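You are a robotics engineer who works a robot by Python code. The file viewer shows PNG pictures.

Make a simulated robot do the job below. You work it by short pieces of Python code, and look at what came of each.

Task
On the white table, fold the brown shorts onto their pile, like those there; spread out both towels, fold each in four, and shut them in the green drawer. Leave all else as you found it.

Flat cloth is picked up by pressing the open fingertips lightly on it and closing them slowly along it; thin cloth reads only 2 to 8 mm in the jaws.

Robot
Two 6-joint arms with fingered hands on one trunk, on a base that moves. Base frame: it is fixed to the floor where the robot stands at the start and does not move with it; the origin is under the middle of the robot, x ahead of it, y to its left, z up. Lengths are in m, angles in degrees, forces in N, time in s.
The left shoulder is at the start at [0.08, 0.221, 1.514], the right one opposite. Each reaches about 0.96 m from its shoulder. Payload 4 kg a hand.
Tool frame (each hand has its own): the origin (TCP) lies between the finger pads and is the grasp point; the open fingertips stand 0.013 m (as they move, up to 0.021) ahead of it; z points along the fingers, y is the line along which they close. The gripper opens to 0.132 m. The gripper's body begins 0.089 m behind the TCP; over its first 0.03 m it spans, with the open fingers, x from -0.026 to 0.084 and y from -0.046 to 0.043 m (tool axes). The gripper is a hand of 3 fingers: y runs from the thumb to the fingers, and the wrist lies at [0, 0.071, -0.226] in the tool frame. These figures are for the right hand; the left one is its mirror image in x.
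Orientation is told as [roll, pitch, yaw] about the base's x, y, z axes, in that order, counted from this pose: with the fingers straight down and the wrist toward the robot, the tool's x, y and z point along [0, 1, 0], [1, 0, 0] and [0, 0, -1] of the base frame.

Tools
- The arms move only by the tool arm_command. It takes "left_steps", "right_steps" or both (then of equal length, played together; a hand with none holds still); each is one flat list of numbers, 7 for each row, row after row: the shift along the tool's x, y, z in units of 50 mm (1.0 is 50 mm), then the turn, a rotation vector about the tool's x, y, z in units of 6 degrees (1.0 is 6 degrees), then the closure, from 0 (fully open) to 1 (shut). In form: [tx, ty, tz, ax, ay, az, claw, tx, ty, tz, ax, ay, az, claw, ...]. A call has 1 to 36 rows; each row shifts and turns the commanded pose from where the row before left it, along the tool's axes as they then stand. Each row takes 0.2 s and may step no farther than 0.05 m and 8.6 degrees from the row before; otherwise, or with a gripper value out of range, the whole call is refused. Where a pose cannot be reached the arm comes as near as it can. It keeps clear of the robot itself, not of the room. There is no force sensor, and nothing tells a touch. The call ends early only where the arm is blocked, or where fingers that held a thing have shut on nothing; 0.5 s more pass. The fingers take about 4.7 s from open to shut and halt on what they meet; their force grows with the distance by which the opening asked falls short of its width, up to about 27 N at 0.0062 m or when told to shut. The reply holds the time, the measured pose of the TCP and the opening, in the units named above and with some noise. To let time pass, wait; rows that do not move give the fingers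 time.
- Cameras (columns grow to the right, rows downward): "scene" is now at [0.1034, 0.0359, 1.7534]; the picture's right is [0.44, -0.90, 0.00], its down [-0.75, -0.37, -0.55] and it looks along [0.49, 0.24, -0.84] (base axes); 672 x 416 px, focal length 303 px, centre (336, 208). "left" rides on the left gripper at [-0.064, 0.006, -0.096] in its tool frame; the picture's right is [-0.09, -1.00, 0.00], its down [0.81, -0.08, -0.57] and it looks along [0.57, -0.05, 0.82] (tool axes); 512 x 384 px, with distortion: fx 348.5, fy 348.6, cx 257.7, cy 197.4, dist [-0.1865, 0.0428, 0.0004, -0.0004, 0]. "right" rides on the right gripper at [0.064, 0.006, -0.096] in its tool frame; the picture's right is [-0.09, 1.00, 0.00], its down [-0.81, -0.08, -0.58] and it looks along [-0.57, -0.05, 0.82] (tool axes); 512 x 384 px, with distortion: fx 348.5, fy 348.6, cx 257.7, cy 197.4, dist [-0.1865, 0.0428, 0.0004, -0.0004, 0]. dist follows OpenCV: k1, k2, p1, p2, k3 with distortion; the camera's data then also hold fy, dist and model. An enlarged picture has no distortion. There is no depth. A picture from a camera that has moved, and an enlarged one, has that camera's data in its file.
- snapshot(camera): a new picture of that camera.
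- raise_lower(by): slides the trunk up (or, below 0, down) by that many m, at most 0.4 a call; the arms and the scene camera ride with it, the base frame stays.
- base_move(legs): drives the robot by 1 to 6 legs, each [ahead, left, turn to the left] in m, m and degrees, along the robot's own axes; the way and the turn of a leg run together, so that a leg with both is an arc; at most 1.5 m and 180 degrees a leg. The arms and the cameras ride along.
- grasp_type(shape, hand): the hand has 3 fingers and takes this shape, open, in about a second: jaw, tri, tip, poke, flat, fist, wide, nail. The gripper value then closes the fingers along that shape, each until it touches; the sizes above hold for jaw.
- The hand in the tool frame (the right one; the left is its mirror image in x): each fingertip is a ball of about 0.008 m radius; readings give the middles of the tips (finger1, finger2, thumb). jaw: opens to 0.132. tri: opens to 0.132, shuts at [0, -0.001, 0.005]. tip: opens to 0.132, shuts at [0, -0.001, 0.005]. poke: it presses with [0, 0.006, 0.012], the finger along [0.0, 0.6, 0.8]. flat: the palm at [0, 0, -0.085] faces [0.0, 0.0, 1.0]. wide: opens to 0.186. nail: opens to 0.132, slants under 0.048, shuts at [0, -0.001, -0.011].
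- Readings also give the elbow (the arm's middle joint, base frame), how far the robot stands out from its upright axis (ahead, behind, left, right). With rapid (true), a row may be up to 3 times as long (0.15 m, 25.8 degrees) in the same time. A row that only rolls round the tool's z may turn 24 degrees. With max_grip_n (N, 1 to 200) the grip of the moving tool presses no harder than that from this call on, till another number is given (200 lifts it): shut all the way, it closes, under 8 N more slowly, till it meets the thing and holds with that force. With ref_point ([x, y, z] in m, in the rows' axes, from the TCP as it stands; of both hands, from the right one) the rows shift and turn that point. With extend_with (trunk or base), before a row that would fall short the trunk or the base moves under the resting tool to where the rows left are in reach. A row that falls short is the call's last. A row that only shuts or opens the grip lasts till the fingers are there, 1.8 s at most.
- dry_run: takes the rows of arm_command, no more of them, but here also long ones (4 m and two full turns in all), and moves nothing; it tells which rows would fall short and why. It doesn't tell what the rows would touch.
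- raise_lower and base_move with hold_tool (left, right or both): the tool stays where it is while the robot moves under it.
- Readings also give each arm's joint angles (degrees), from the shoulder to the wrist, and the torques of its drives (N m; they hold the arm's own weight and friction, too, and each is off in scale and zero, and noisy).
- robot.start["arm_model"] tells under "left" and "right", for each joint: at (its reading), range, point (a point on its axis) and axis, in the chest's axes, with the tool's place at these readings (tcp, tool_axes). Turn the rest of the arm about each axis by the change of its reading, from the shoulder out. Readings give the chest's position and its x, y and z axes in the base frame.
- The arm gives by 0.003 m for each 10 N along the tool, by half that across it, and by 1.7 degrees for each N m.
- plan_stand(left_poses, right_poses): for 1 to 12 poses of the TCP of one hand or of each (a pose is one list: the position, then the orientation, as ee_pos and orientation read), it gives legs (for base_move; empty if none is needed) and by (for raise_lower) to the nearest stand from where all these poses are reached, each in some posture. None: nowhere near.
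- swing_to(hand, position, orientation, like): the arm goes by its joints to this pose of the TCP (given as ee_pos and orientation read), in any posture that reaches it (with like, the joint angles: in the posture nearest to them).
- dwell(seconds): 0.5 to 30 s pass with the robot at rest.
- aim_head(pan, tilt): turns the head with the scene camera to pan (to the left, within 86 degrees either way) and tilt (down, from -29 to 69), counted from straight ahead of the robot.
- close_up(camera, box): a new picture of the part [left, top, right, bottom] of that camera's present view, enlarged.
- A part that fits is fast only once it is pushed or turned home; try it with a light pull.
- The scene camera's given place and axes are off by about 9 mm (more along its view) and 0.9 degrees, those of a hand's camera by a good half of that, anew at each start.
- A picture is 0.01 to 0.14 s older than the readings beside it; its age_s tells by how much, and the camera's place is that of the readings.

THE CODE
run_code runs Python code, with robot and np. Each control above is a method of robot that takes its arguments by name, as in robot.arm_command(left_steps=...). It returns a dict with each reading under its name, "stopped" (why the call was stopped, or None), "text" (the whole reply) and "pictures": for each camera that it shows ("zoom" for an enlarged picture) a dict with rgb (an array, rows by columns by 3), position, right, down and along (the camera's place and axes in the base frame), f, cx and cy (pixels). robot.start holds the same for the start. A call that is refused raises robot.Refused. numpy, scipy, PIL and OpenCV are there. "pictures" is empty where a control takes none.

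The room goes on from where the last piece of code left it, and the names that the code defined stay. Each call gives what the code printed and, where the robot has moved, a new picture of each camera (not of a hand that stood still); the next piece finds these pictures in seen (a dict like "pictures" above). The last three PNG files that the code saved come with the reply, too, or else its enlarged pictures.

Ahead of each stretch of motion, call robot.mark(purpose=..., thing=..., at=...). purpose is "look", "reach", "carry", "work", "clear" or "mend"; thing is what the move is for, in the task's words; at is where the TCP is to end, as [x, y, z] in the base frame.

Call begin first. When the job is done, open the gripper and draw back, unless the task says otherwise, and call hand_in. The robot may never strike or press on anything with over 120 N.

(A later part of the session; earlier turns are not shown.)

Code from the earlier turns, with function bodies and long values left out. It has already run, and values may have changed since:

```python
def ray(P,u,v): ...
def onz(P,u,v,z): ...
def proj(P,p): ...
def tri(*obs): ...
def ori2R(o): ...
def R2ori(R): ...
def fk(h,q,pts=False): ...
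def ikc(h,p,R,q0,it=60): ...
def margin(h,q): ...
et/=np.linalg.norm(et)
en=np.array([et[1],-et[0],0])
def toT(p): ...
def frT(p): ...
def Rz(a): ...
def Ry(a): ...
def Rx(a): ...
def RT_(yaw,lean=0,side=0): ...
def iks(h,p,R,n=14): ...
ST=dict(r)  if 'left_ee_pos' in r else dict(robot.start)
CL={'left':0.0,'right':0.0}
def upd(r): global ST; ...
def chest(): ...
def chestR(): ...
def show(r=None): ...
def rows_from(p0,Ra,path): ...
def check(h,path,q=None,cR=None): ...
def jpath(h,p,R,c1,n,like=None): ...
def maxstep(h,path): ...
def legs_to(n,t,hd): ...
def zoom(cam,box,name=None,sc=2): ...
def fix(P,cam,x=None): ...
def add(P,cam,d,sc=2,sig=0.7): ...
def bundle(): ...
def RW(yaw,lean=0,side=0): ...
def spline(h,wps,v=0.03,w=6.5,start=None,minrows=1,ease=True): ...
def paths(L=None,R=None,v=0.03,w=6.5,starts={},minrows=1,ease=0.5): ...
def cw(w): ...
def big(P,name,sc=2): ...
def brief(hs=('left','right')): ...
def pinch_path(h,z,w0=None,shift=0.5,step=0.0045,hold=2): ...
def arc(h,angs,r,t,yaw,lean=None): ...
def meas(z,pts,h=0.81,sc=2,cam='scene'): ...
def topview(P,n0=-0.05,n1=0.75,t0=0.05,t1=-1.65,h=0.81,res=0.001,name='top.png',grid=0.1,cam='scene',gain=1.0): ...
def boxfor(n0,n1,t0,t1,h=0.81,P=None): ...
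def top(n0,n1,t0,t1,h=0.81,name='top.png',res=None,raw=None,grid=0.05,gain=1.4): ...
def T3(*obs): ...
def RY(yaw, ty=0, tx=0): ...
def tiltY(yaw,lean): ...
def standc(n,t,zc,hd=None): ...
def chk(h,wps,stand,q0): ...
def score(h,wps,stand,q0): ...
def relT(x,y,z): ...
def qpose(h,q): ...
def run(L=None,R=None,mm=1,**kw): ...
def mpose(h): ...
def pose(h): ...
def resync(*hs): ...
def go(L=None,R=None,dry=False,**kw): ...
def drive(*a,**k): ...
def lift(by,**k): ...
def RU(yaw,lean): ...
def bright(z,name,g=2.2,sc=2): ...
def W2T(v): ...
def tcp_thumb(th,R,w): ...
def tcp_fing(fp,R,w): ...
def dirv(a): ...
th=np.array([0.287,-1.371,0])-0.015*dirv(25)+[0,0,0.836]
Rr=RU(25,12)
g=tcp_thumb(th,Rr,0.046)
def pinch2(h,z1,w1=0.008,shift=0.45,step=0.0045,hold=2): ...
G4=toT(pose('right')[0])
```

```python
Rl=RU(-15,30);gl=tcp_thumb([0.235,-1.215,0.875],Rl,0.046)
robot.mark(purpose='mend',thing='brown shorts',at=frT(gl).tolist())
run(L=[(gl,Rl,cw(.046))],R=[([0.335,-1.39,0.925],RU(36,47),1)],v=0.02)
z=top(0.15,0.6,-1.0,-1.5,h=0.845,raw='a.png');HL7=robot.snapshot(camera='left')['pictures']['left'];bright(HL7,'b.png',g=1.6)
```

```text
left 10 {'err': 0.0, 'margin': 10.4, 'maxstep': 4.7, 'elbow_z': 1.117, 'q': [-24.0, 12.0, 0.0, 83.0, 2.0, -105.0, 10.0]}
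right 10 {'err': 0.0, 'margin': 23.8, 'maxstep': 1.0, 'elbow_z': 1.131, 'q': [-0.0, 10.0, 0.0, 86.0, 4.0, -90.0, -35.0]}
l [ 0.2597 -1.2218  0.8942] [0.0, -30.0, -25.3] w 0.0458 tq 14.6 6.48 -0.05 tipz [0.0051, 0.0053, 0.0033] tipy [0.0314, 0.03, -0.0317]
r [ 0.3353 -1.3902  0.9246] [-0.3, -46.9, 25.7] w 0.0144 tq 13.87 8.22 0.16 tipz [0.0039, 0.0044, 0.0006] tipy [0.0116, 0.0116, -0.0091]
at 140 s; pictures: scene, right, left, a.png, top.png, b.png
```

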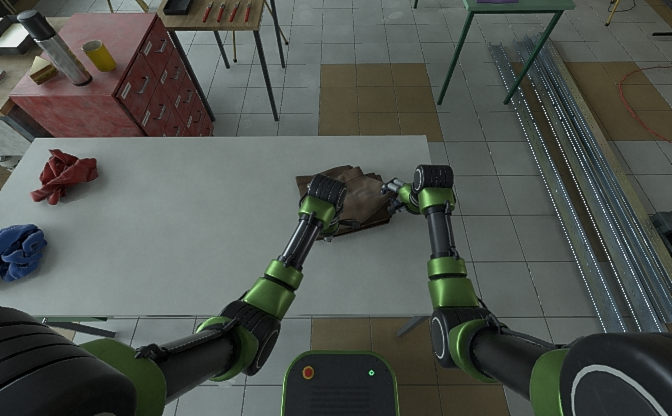

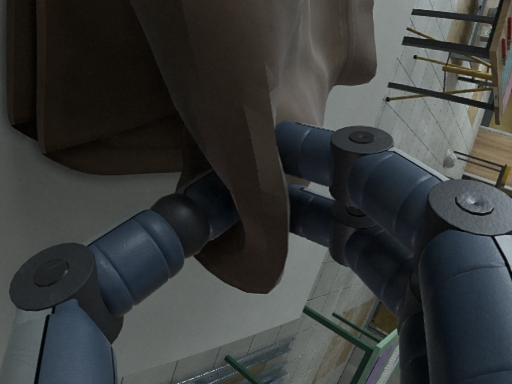

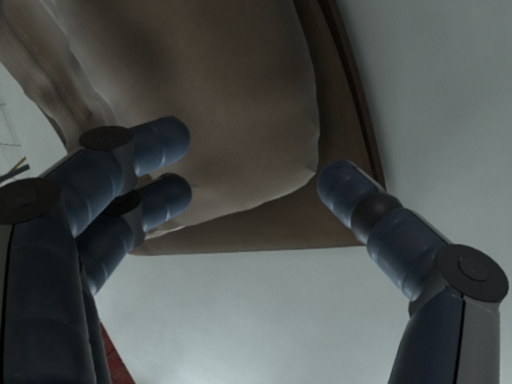

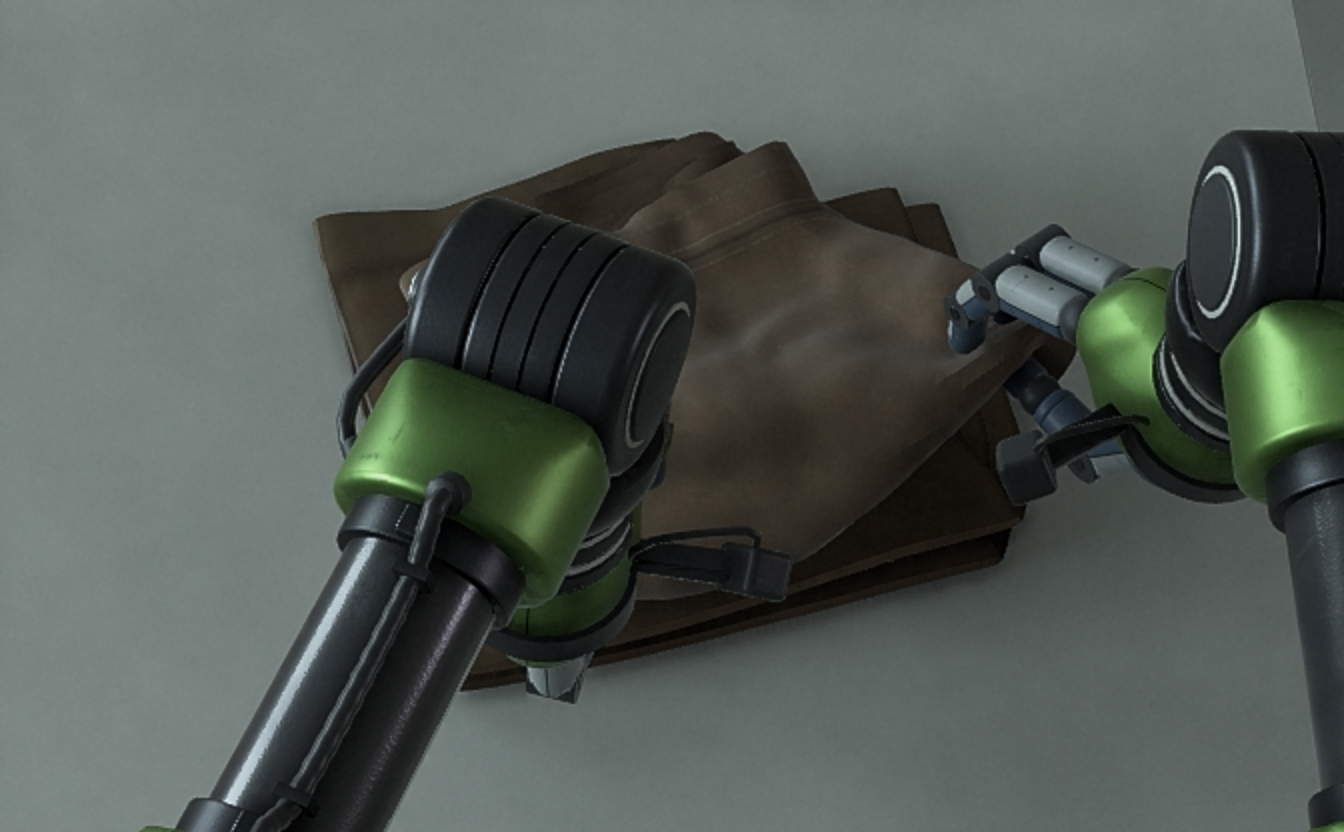

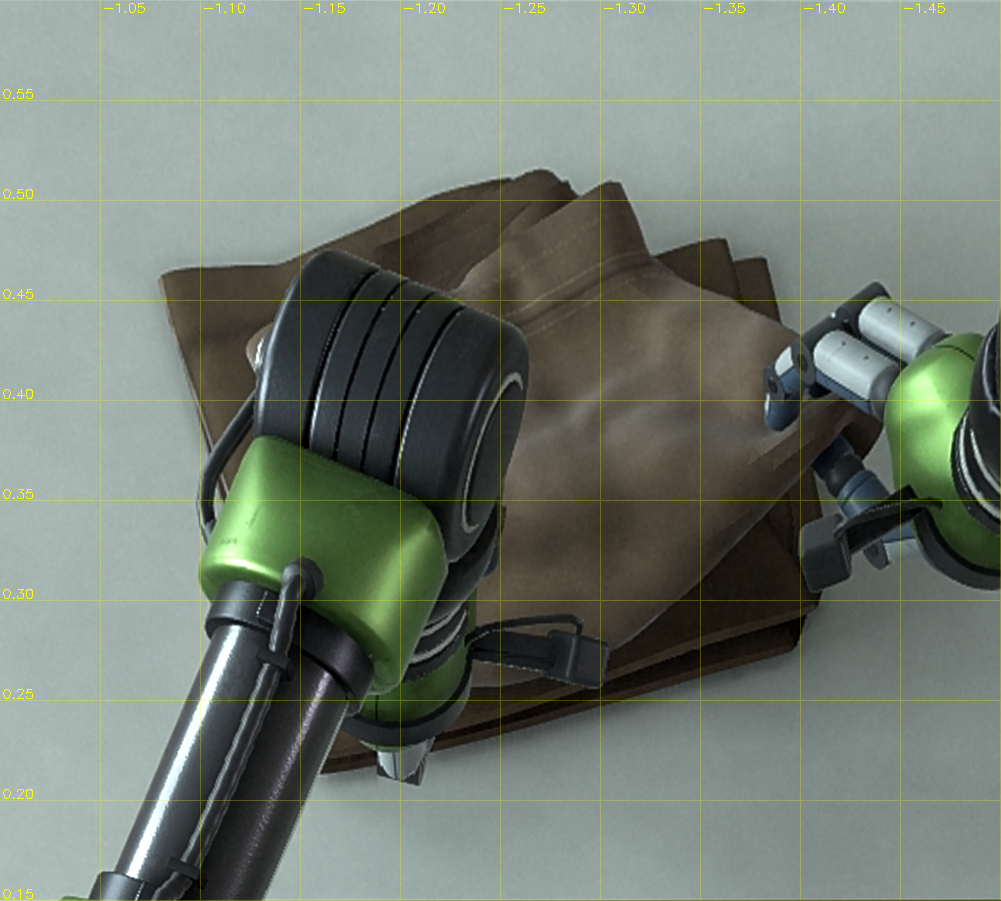

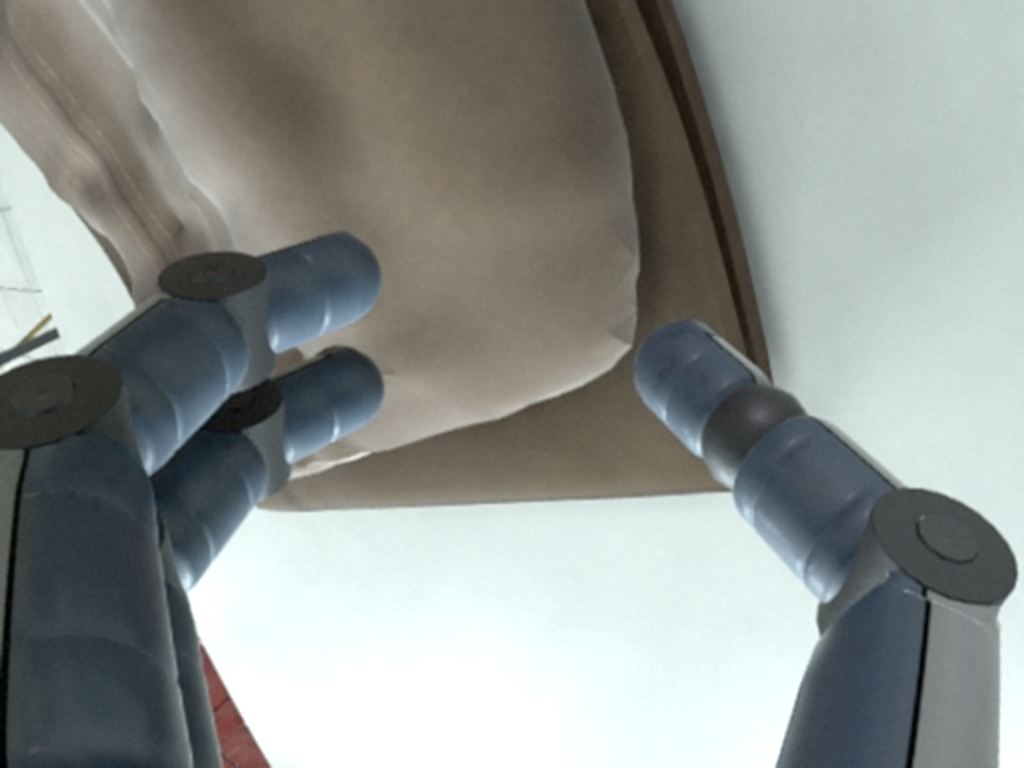

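```python
pts=meas(HL7,[(632,347),(637,270),(632,170),(610,70),(585,0)],h=0.845,cam='left')
ap=np.array(pts[2])*0.6+np.array(pts[1])*0.4;ap[2]=0
Rl=RU(0,12);th=ap-0.014*dirv(0)+[0,0,0.8385];gl=tcp_thumb(th,Rl,0.046);print(th,gl)
print(check('left',[(frT(gl),Rl,0)]))
```

```text
(632, 347) [ 0.2559 -1.2019  0.845 ]
(637, 270) [ 0.2536 -1.2213  0.845 ]
(632, 170) [ 0.2533 -1.2438  0.845 ]
(610, 70) [ 0.2565 -1.2647  0.845 ]
(585, 0) [ 0.2606 -1.279   0.845 ]
[ 0.2394 -1.2348  0.8385] [ 0.2694 -1.2348  0.849 ]
{'err': np.float64(0.0001), 'margin': np.float64(9.5), 'maxstep': np.float64(32.5), 'elbow_z': np.float64(1.183), 'q': [-23.0, 29.0, 0.0, 51.0, 11.0, -105.0, 24.0]}
at 140 s; pictures: none, as the robot has not moved
```

```python
meas(HL7,[(705,170),(745,330)],h=0.83,cam='left')
robot.mark(purpose='mend',thing='brown shorts',at=frT(gl).tolist())
run(L=[(gl+[-0.004,0.003,0.018],RU(-3,17),cw(.046)),(gl,Rl,cw(.046))],v=0.015)
bright(robot.snapshot(camera='left')['pictures']['left'],'a.png',g=1.6,sc=1)
d=toT(mpose('left')[0])[2]-gl[2];print(d)
if d<0.004: go(pinch2('left',0.8455+max(0,d-0.001),w1=0.012));brief(['left'])
```

```text
(705, 170) [ 0.2417 -1.2408  0.83  ]
(745, 330) [ 0.2324 -1.2026  0.83  ]
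left 5 {'err': 0.0, 'margin': 7.1, 'maxstep': 8.1, 'elbow_z': 1.139, 'q': [-23.0, 29.0, 0.0, 51.0, 11.0, -105.0, 24.0]}
l [ 0.2693 -1.2356  0.8495] [-0.1, -12.2, -10.3] w 0.0462 tq 19.32 4.62 -0.35 tipz [0.0051, 0.0054, 0.0033] tipy [0.0314, 0.0315, -0.0317]
0.0005381913363053936
l [ 0.2845 -1.2356  0.8468] [-0.1, -12.2, -10.3] w 0.0172 tq 19.48 4.61 -0.38 tipz [0.0038, 0.0032, 0.0002] tipy [0.0125, 0.0111, -0.0096]
at 144 s; pictures: scene, left, a.png
```

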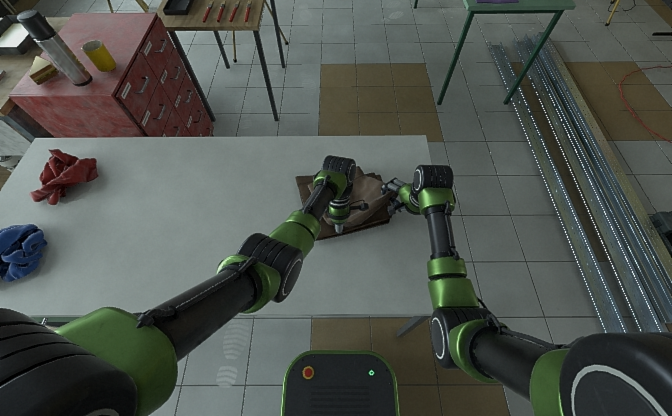

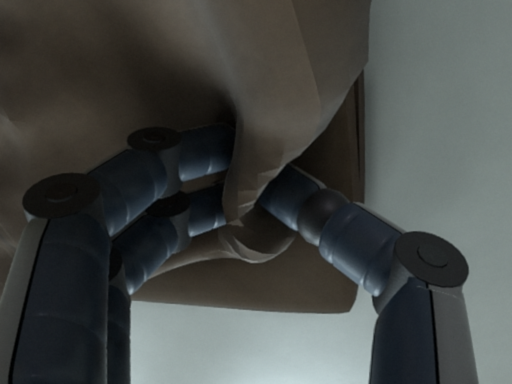

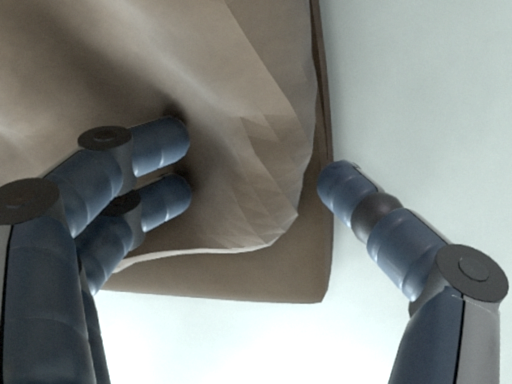

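```python
u=dirv(17.5);vv=dirv(17.5-90);M=np.array([0.301,-1.287,0]);HS=0.091
def two(du,z,lean,c=1,dv=0,hs=None,sp=10):
    hs=hs or HS;m=M+du*u+dv*vv+[0,0,z]
    return (m-hs*vv,RU(17.5-sp,lean),c),(m+hs*vv,RU(17.5+sp,lean),c)
def run2(wps,**kw): return run([a for a,b in wps],[b for a,b in wps],**kw)
robot.mark(purpose='mend',thing='brown shorts',at=frT(M+0.17*u+HS*vv+[0,0,1.085]).tolist())
run2([two(0.035,0.935,42,dv=0.02,sp=14),two(0.10,1.02,48,dv=0.008),two(0.17,1.085,50)],v=0.022)
bright(zoom('scene',[270,80,440,220]),'a.png',g=1.5)
```

```text
left 18 {'err': 0.0002, 'margin': 10.3, 'maxstep': 7.3, 'elbow_z': 1.137, 'q': [-16.0, 28.0, 0.0, 86.0, -4.0, -105.0, 22.0]}
right 18 {'err': 0.0002, 'margin': 15.8, 'maxstep': 2.2, 'elbow_z': 1.132, 'q': [-8.0, 36.0, 0.0, 72.0, 3.0, -99.0, -19.0]}
l [ 0.436  -1.1491  1.0849] [0.3, -50.0, -3.1] w 0.0134 tq 21.18 7.26 0.35 tipz [0.0051, 0.0039, 0.0005] tipy [0.0133, 0.011, -0.0076]
r [ 0.4907 -1.3218  1.0859] [-0.2, -49.8, 17.3] w 0.014 tq 21.85 8.4 0.5 tipz [0.0039, 0.0036, 0.0006] tipy [0.0116, 0.0117, -0.0091]
at 149 s; pictures: scene, right, left, a.png
```

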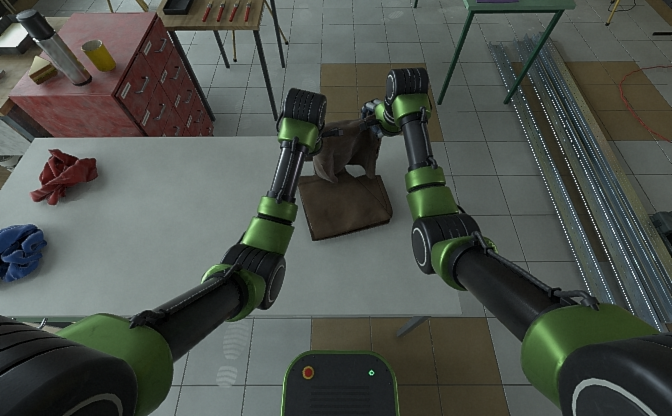

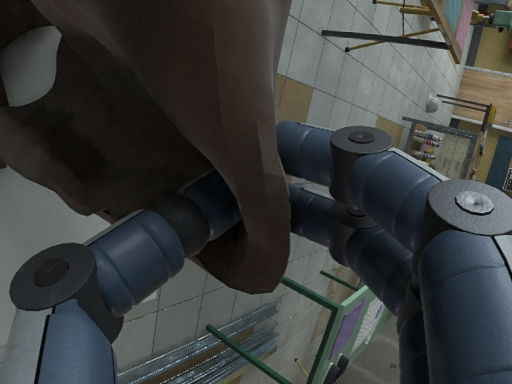

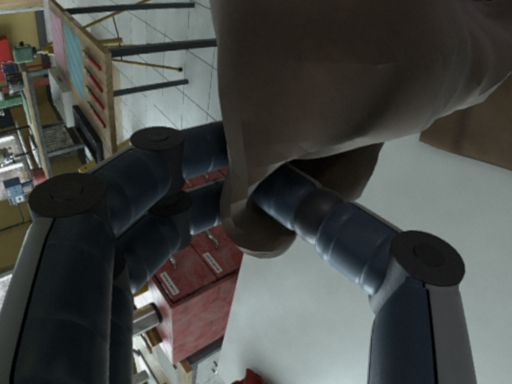

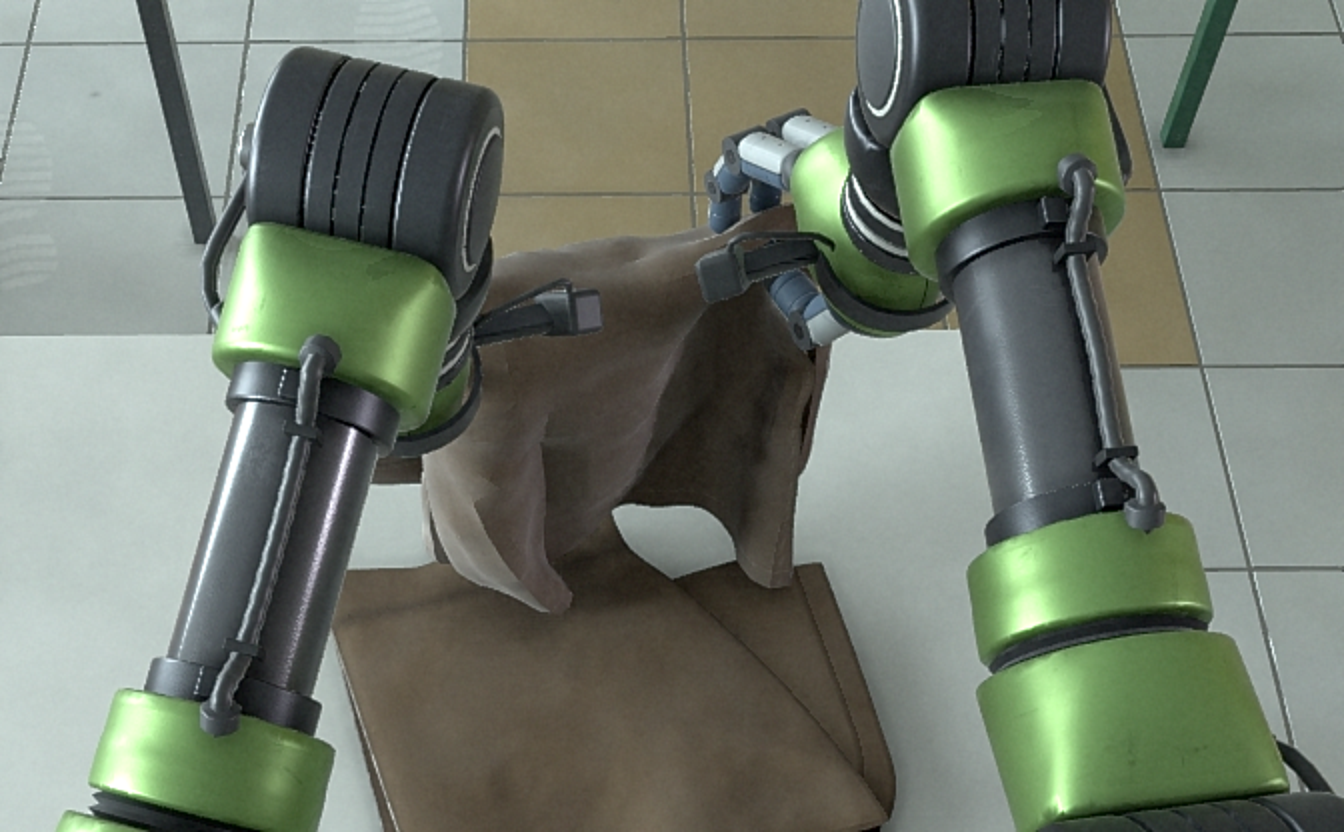

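```python
Z8=zoom('scene',[300,125,400,195]);bright(Z8,'a.png',g=1.9)
print(meas(Z8,[(600,560)],h=0.86))
```

```text
(600, 560) [ 0.4715 -1.2529  0.86  ]
[array([ 0.4715, -1.2529,  0.86  ])]
at 152 s; pictures: a.png
```

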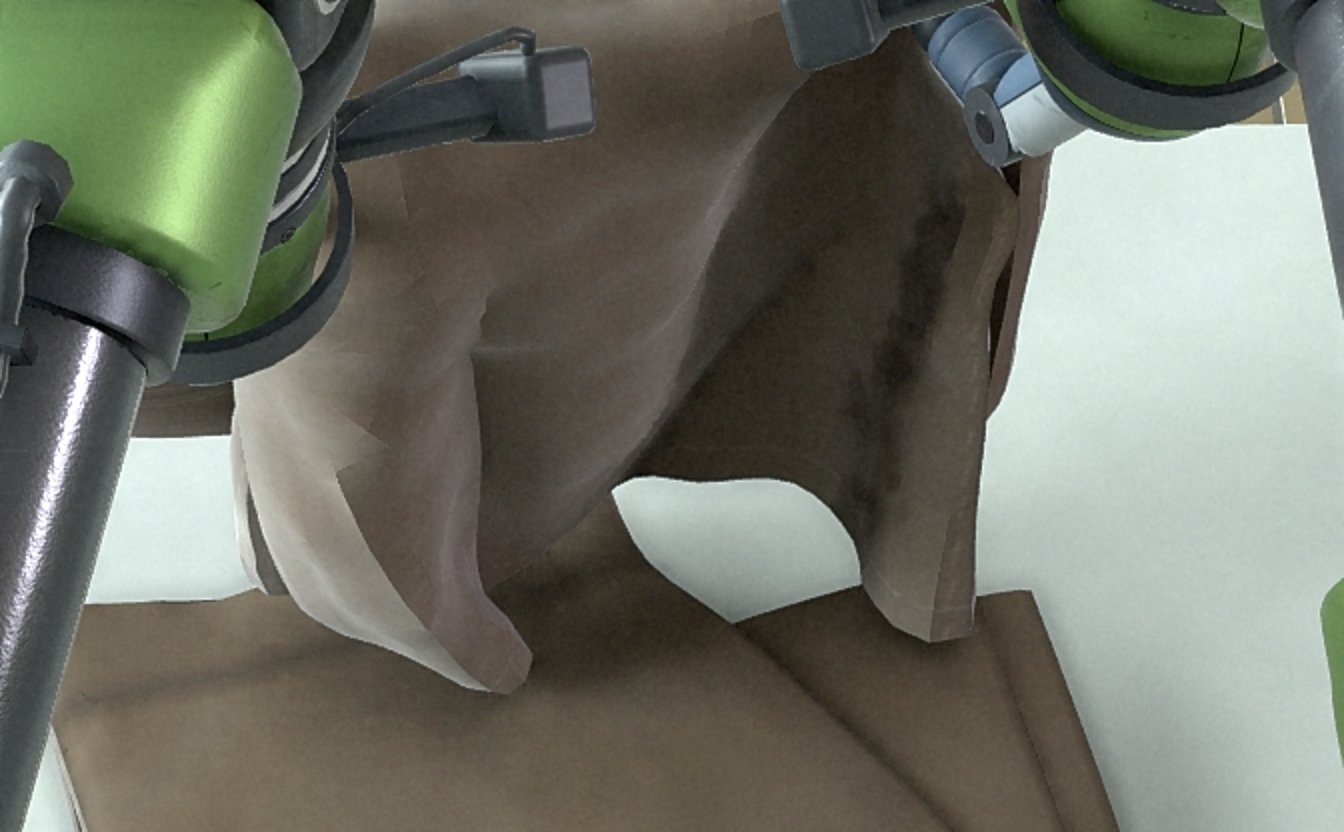

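```python
HR8=robot.snapshot(camera='right')['pictures']['right'];HL8=robot.snapshot(camera='left')['pictures']['left']
def epi(src,cam,pix,dst,cam2,zs):
    for zz in zs:
        p=onz(fix(src,cam),(pix[0]+.5)/2-.5,(pix[1]+.5)/2-.5,zz);print(pix,zz,toT(p),(proj(fix(dst,cam2),p)*2).round())
epi(Z8,'scene',(975,637),HR8,'right',[0.85,0.87,0.89,0.91])
epi(Z8,'scene',(510,690),HL8,'left',[0.85,0.87,0.89,0.91])
bright(HR8,'a.png',g=2.5);bright(HL8,'b.png',g=2.5)
```

```text
(975, 637) 0.85 [ 0.4506 -1.3642  0.85  ] [-62. 301.]
(975, 637) 0.87 [ 0.4363 -1.3612  0.87  ] [-98. 304.]
(975, 637) 0.89 [ 0.422  -1.3582  0.89  ] [-141.  309.]
(975, 637) 0.91 [ 0.4077 -1.3551  0.91  ] [-199.  314.]
(510, 690) 0.85 [ 0.4315 -1.2262  0.85  ] [1060.   12.]
(510, 690) 0.87 [ 0.4177 -1.2263  0.87  ] [1089.   22.]
(510, 690) 0.89 [ 0.4038 -1.2265  0.89  ] [1125.   34.]
(510, 690) 0.91 [ 0.3899 -1.2266  0.91  ] [1169.   48.]
at 156 s; pictures: a.png, b.png
```

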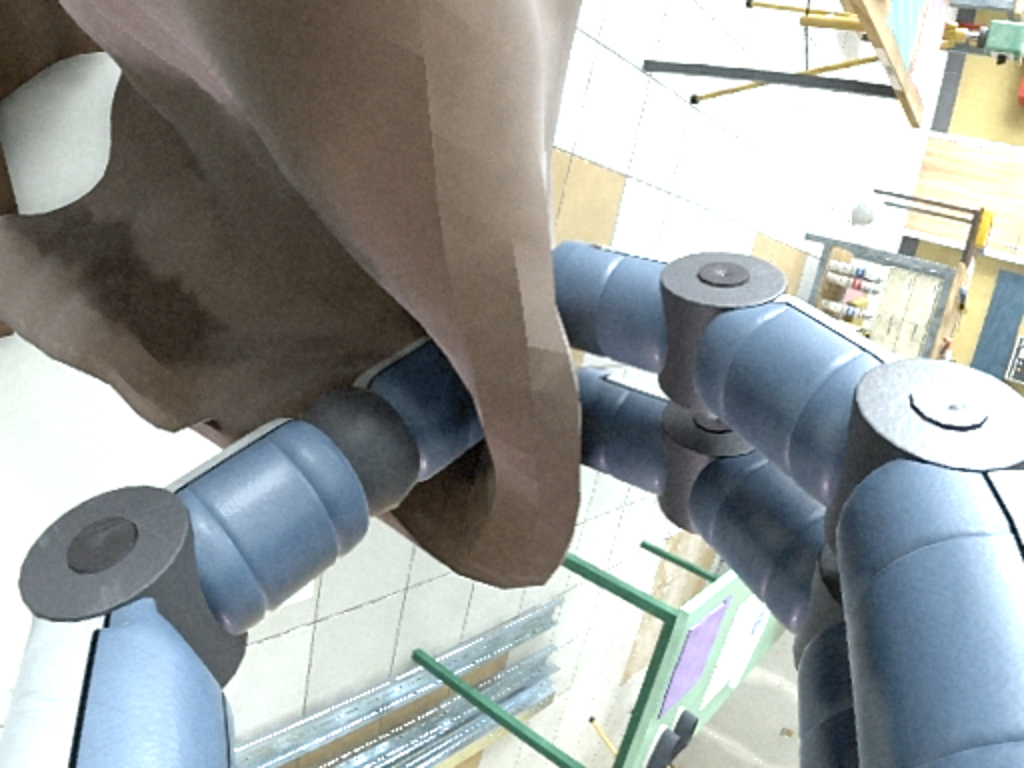

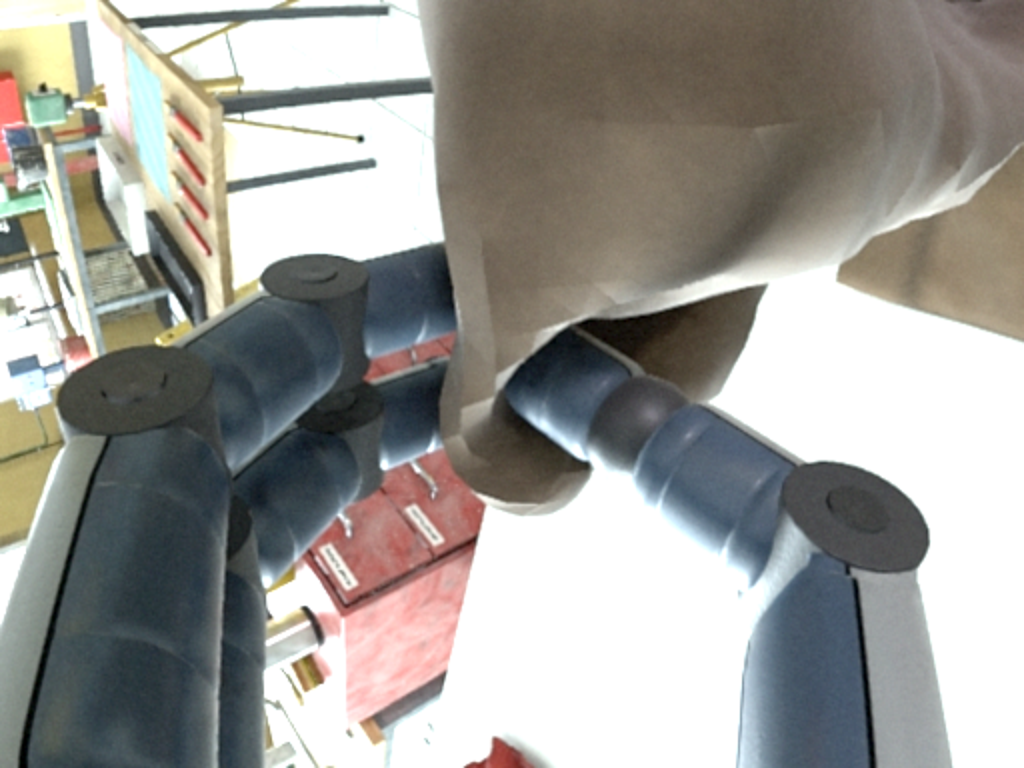

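```python
HS=0.101
robot.mark(purpose='mend',thing='brown shorts',at=frT(M+0.23*u+HS*vv+[0,0,1.075]).tolist())
run2([two(0.23,1.075,44,sp=6)],v=0.015)
Z9=zoom('scene',[280,100,410,200]);bright(Z9,'a.png',g=1.9)
```

```text
left 6 {'err': 0.0, 'margin': 10.2, 'maxstep': 4.0, 'elbow_z': 1.183, 'q': [-12.0, 39.0, 0.0, 67.0, -2.0, -103.0, 23.0]}
right 6 {'err': 0.0, 'margin': 16.5, 'maxstep': 6.6, 'elbow_z': 1.221, 'q': [-9.0, 53.0, 0.0, 41.0, 1.0, -90.0, -14.0]}
l [ 0.4903 -1.1264  1.0752] [-0.2, -44.0, 0.9] w 0.0132 tq 23.47 6.12 -1.05 tipz [0.0048, 0.0039, 0.0005] tipy [0.0141, 0.011, -0.0076]
r [ 0.5499 -1.3091  1.074 ] [0.7, -44.4, 13.0] w 0.014 tq 27.17 7.99 0.79 tipz [0.0039, 0.0035, 0.0006] tipy [0.0116, 0.011, -0.0091]
at 157 s; pictures: scene, right, left, a.png
```

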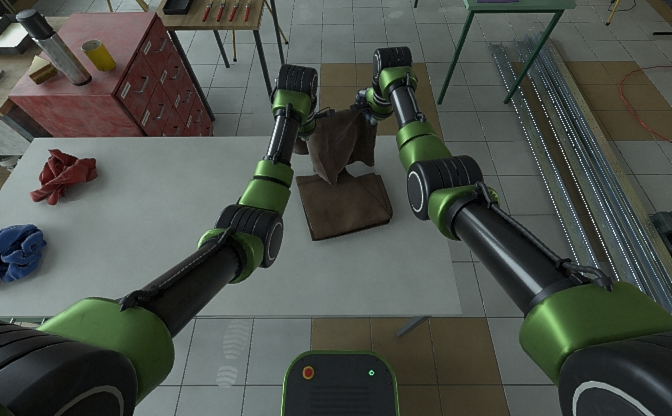

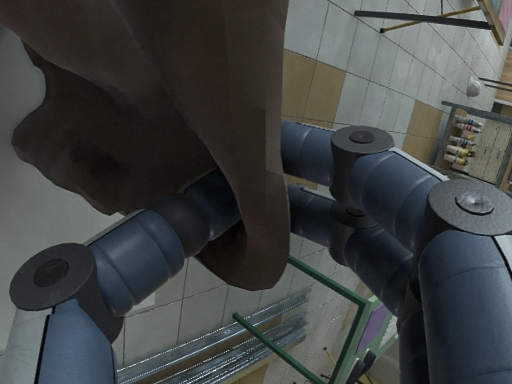

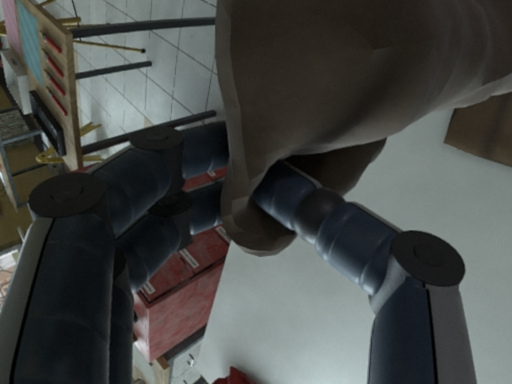

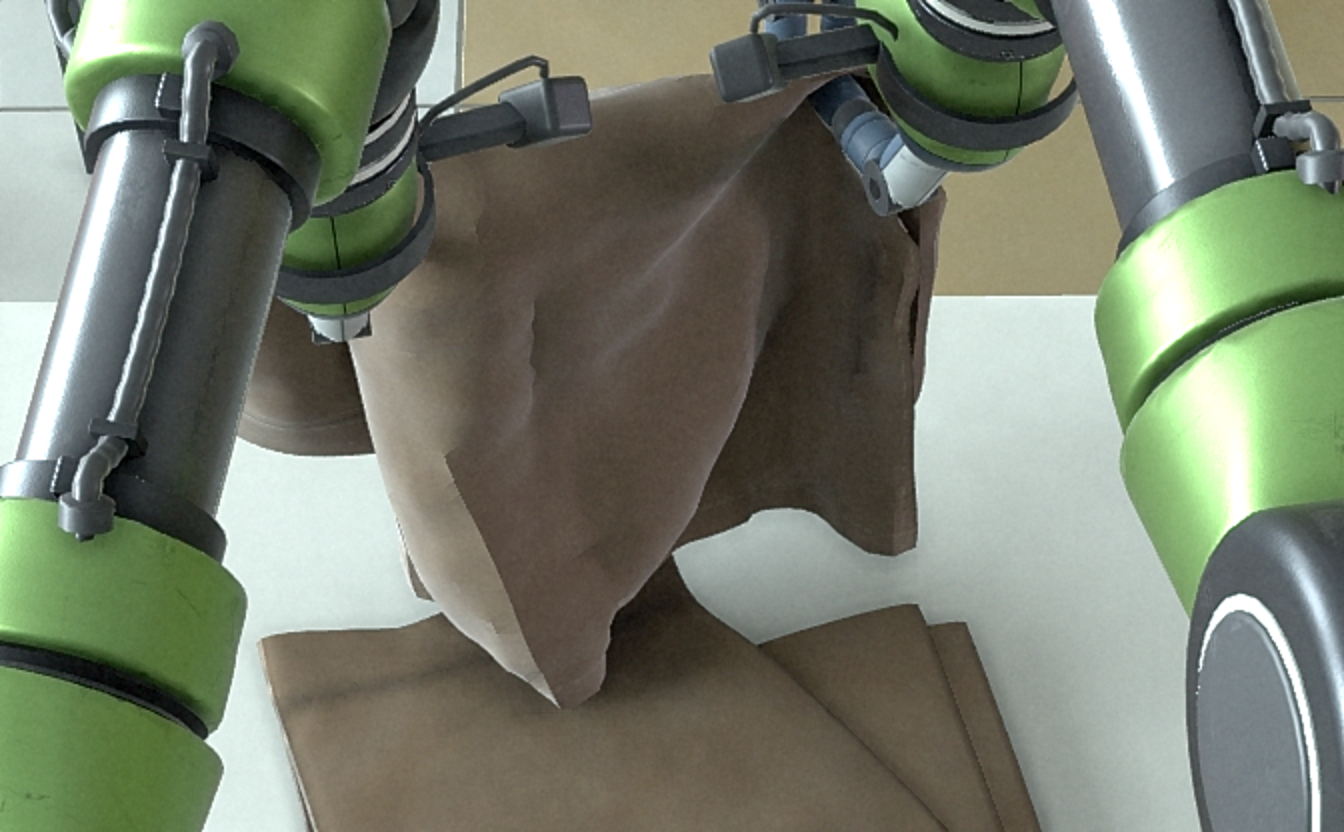

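```python
resync();HS=0.094
robot.mark(purpose='mend',thing='brown shorts',at=frT(M+0.22*u+HS*vv+[0,0,1.15]).tolist())
lift(0.075)
run2([two(0.22,1.152,42,sp=6)],v=0.01)
Z9=zoom('scene',[280,100,420,215]);bright(Z9,'a.png',g=1.9)
```

```text
left 2 {'err': 0.0001, 'margin': 9.7, 'maxstep': 1.3, 'elbow_z': 1.302, 'q': [-12.0, 39.0, 0.0, 68.0, -1.0, -105.0, 24.0]}
right 2 {'err': 0.0001, 'margin': 20.6, 'maxstep': 2.2, 'elbow_z': 1.367, 'q': [-10.0, 52.0, 0.0, 44.0, 0.0, -94.0, -14.0]}
l [ 0.4818 -1.1295  1.1523] [0.0, -42.0, 0.9] w 0.0132 tq 24.53 6.91 -0.69 tipz [0.0058, 0.0039, 0.0005] tipy [0.0131, 0.011, -0.0076]
r [ 0.5388 -1.3115  1.152 ] [-0.1, -41.9, 12.8] w 0.014 tq 26.54 7.87 0.46 tipz [0.0039, 0.0035, 0.0006] tipy [0.0116, 0.011, -0.0091]
at 160 s; pictures: scene, right, left, a.png
```

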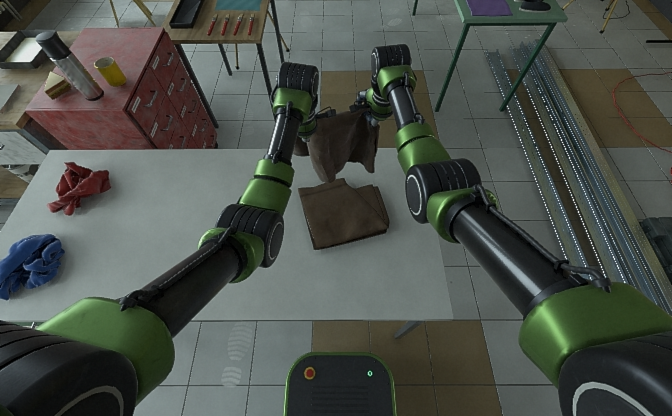

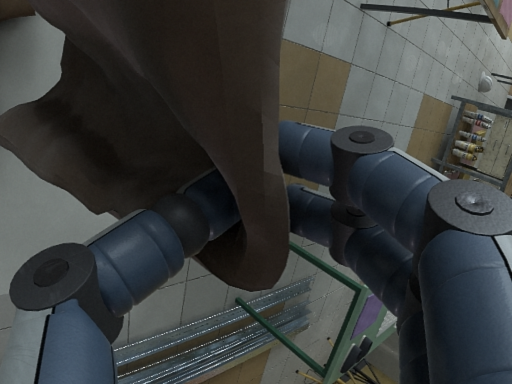

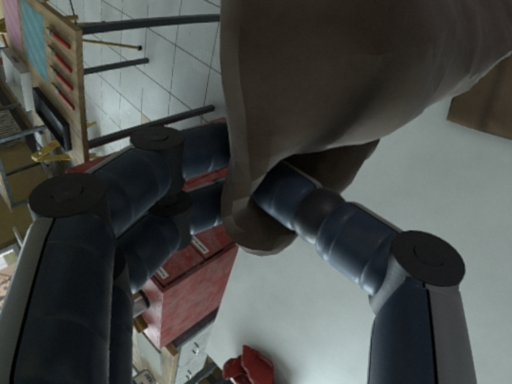

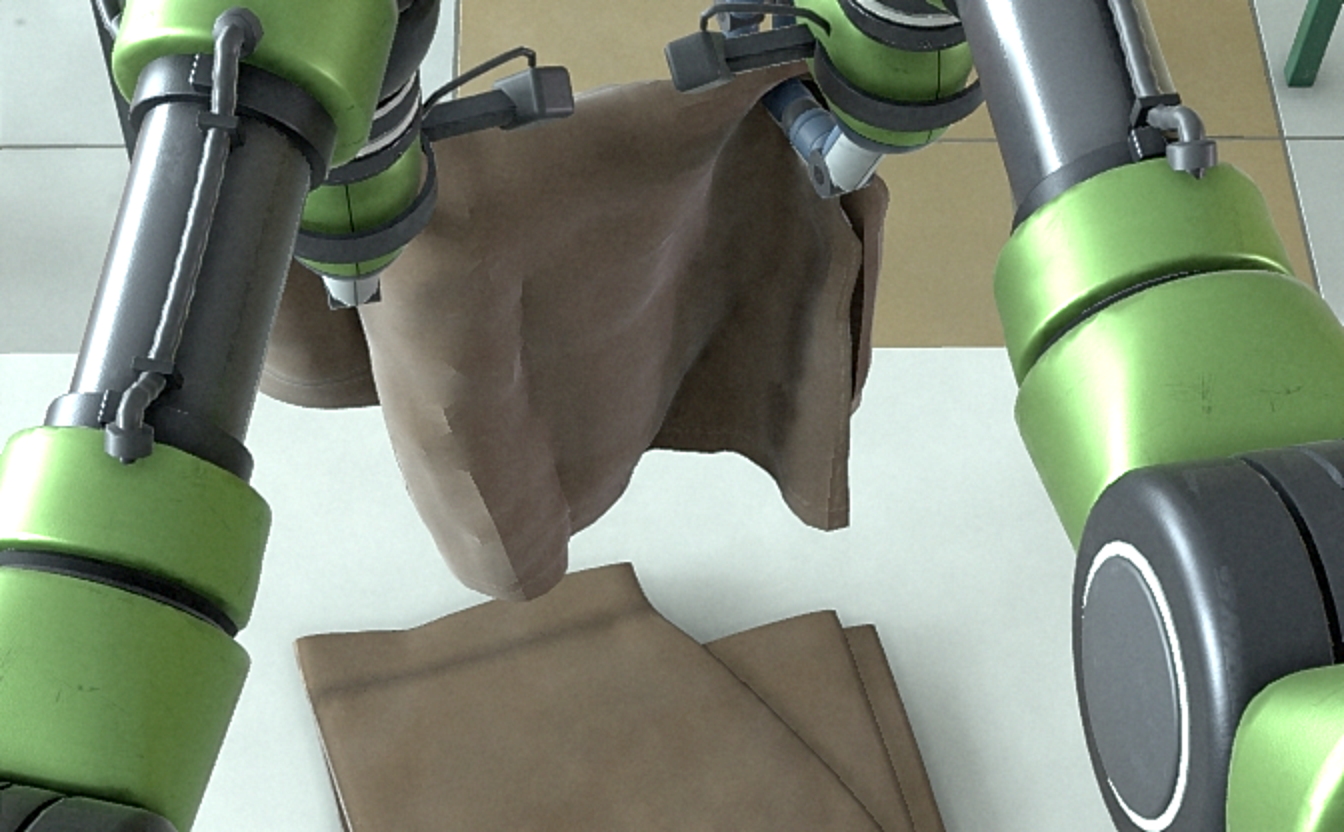

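```python
HR9=robot.snapshot(camera='right')['pictures']['right'];HL9=robot.snapshot(camera='left')['pictures']['left']
epi(Z9,'scene',(848,525),HR9,'right',[0.90,0.92,0.94,0.96])
epi(Z9,'scene',(520,598),HL9,'left',[0.87,0.89,0.91])
epi(Z9,'scene',(350,405),HL9,'left',[0.93,0.96,0.99,1.02])
bright(HR9,'a.png',g=2.5);bright(HL9,'b.png',g=2.5)
```

```text
(848, 525) 0.9 [ 0.4963 -1.3651  0.9   ] [ 15. 285.]
(848, 525) 0.92 [ 0.4814 -1.3622  0.92  ] [-19. 292.]
(848, 525) 0.94 [ 0.4665 -1.3592  0.94  ] [-59. 300.]
(848, 525) 0.96 [ 0.4516 -1.3562  0.96  ] [-108.  310.]
(520, 598) 0.87 [ 0.4722 -1.1981  0.87  ] [1000.   32.]
(520, 598) 0.89 [ 0.4583 -1.1988  0.89  ] [1027.   44.]
(520, 598) 0.91 [ 0.4444 -1.1995  0.91  ] [1057.   59.]
(350, 405) 0.93 [ 0.5497 -1.1118  0.93  ] [720. 133.]
(350, 405) 0.96 [ 0.5247 -1.116   0.96  ] [741. 160.]
(350, 405) 0.99 [ 0.4998 -1.1202  0.99  ] [767. 193.]
(350, 405) 1.02 [ 0.4748 -1.1243  1.02  ] [801. 238.]
at 163 s; pictures: a.png, b.png
```

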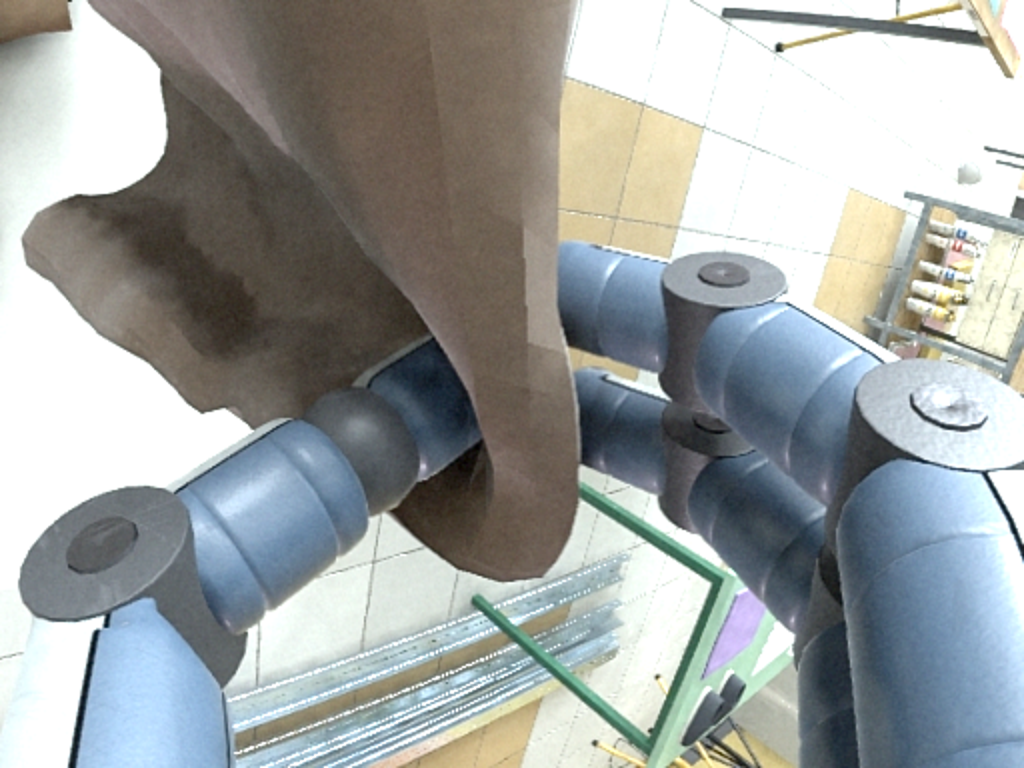

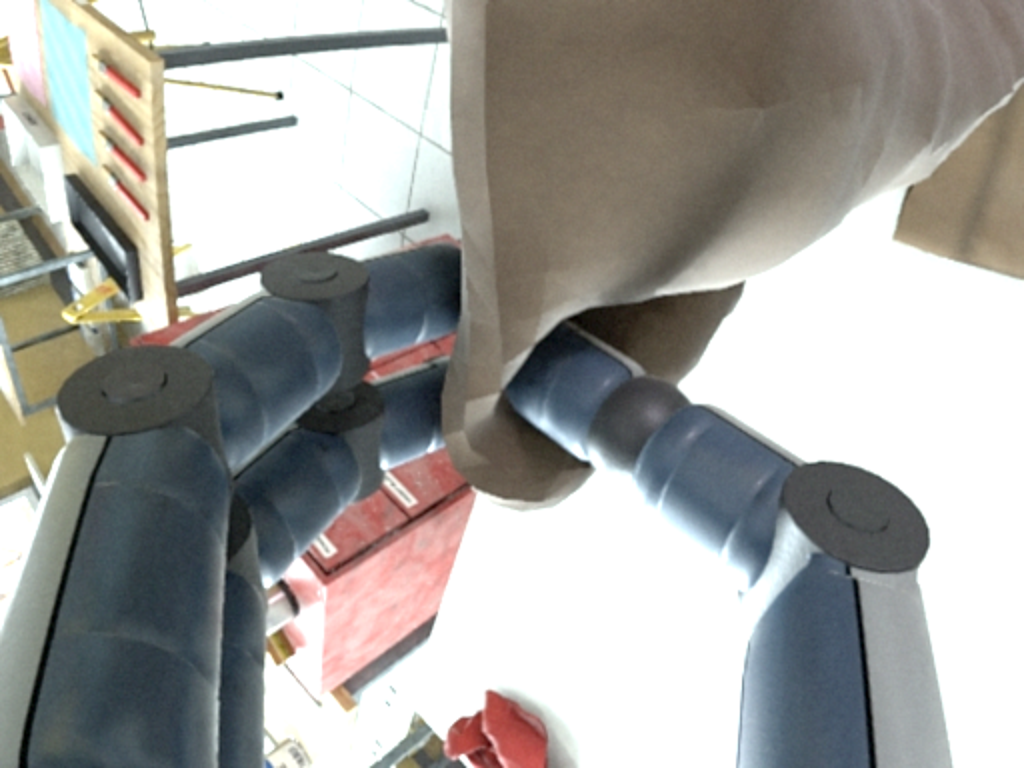

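```python
def two(du,z,lean,c=1,dv=0,hs=None,sp=6,dz=0,rot=0):
    hs=hs or HS;m=M+du*u+dv*vv+[0,0,z];w=dirv(17.5+rot-90);hh=np.sqrt(hs*hs-dz*dz/4);e=hh*w+[0,0,dz/2]
    return (m-e,RU(17.5+rot-sp,lean),c),(m+e,RU(17.5+rot+sp,lean),c)
robot.mark(purpose='mend',thing='brown shorts',at=frT(M+0.17*u+(HS+.02)*vv+[0,0,1.07]).tolist())
run2([two(0.245,1.135,42,dv=-0.085,dz=0.025),two(0.24,1.095,42,dv=-0.08,dz=0.035),two(0.215,1.07,43,dv=-0.02,dz=0.035),two(0.185,1.055,44,dv=0.025,dz=0.03)],v=0.016)
Z9=zoom('scene',[280,100,420,230]);bright(Z9,'a.png',g=1.9)
```

```text
left 21 {'err': 0.0002, 'margin': 9.0, 'maxstep': 2.7, 'elbow_z': 1.278, 'q': [-17.0, 34.0, 0.0, 58.0, -2.0, -88.0, 28.0]}
right 21 {'err': 0.0002, 'margin': 20.0, 'maxstep': 4.0, 'elbow_z': 1.32, 'q': [-7.0, 43.0, 0.0, 47.0, 1.0, -86.0, -17.0]}
l [ 0.4581 -1.1664  1.0409] [0.0, -43.9, 1.2] w 0.0132 tq 19.99 6.17 -0.72 tipz [0.004, 0.0039, 0.0005] tipy [0.0127, 0.011, -0.0076]
r [ 0.5118 -1.3467  1.0693] [-0.2, -43.9, 12.5] w 0.014 tq 24.91 9.41 0.72 tipz [0.0039, 0.0035, 0.0006] tipy [0.0116, 0.011, -0.0091]
at 168 s; pictures: scene, right, left, a.png
```

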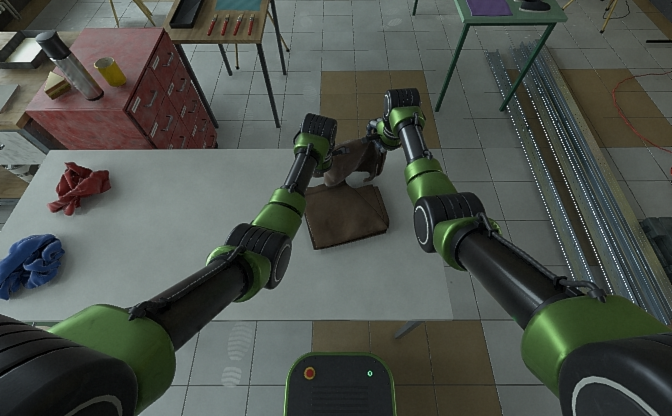

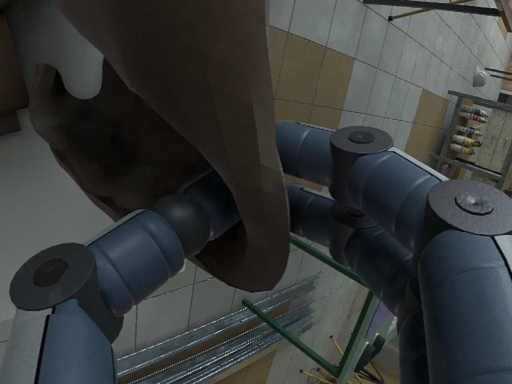

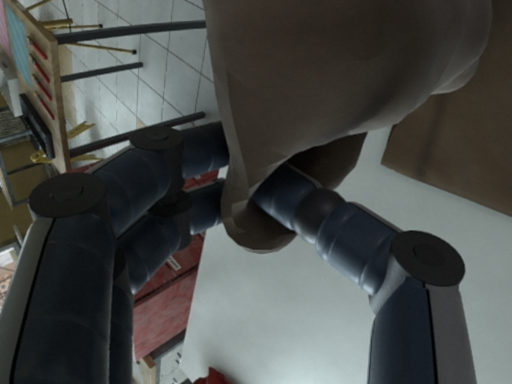

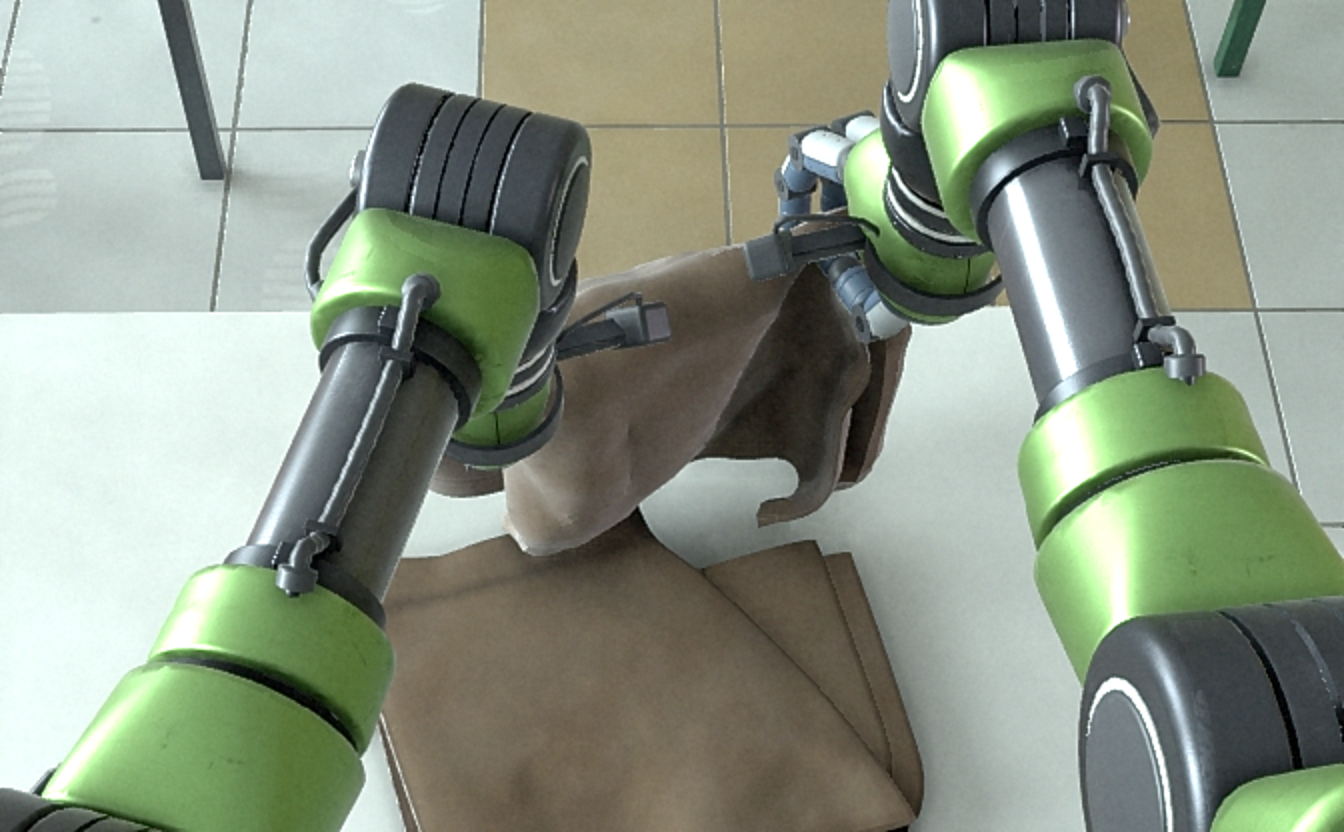

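```python
def pair(n,t,z,lean,hd=0,c=1,hs=None,sp=6,dz=0):
    hs=hs or HS;m=np.array([n,t,z]);e=np.sqrt(hs*hs-dz*dz/4)*dirv(hd-90)+[0,0,dz/2]
    return (m-e,RU(hd-sp,lean),c),(m+e,RU(hd+sp,lean),c)
def chk2(wps,stand):
    print('L',chk('left',[a[:2] for a,b in wps],stand,ST['left_joint angles']),'| R',chk('right',[b[:2] for a,b in wps],stand,ST['right_joint angles']))
b=relT(0,0,0);zc=ST['chest position'][2];print(b,zc)
chk2([pair(0.54,-1.25,1.16,50,12),pair(0.63,-1.245,1.25,62,3)],standc(b[0],b[1],zc))
w=[pair(0.785,-1.16,0.97,62,3),pair(0.765,-1.162,0.91,62,3),pair(0.725,-1.168,0.865,60,4),pair(0.6,-1.195,0.865,58,9),pair(0.45,-1.24,0.875,56,17.5),pair(M[0],M[1],0.866,55,17.5)]
chk2(w,standc(-0.132,-1.153,1.29))
```

```text
[-0.2874 -1.2377  0.    ] 1.5687
L ok21 ok36 [-11.  56.  44.  -3. -79.   8.] | R ok26 ok38 [ -8.  58.  40.   0. -77.  -1.]
L ok36 ok41 ok38 ok21 ok7 ok1 [ -58.   -1.  121.  -15. -114.   63.] | R ok38 ok41 ok40 ok22 ok10 ok8 [  13.  -15.  135.    9. -107.  -33.]
at 168 s; pictures: none, as the robot has not moved
```

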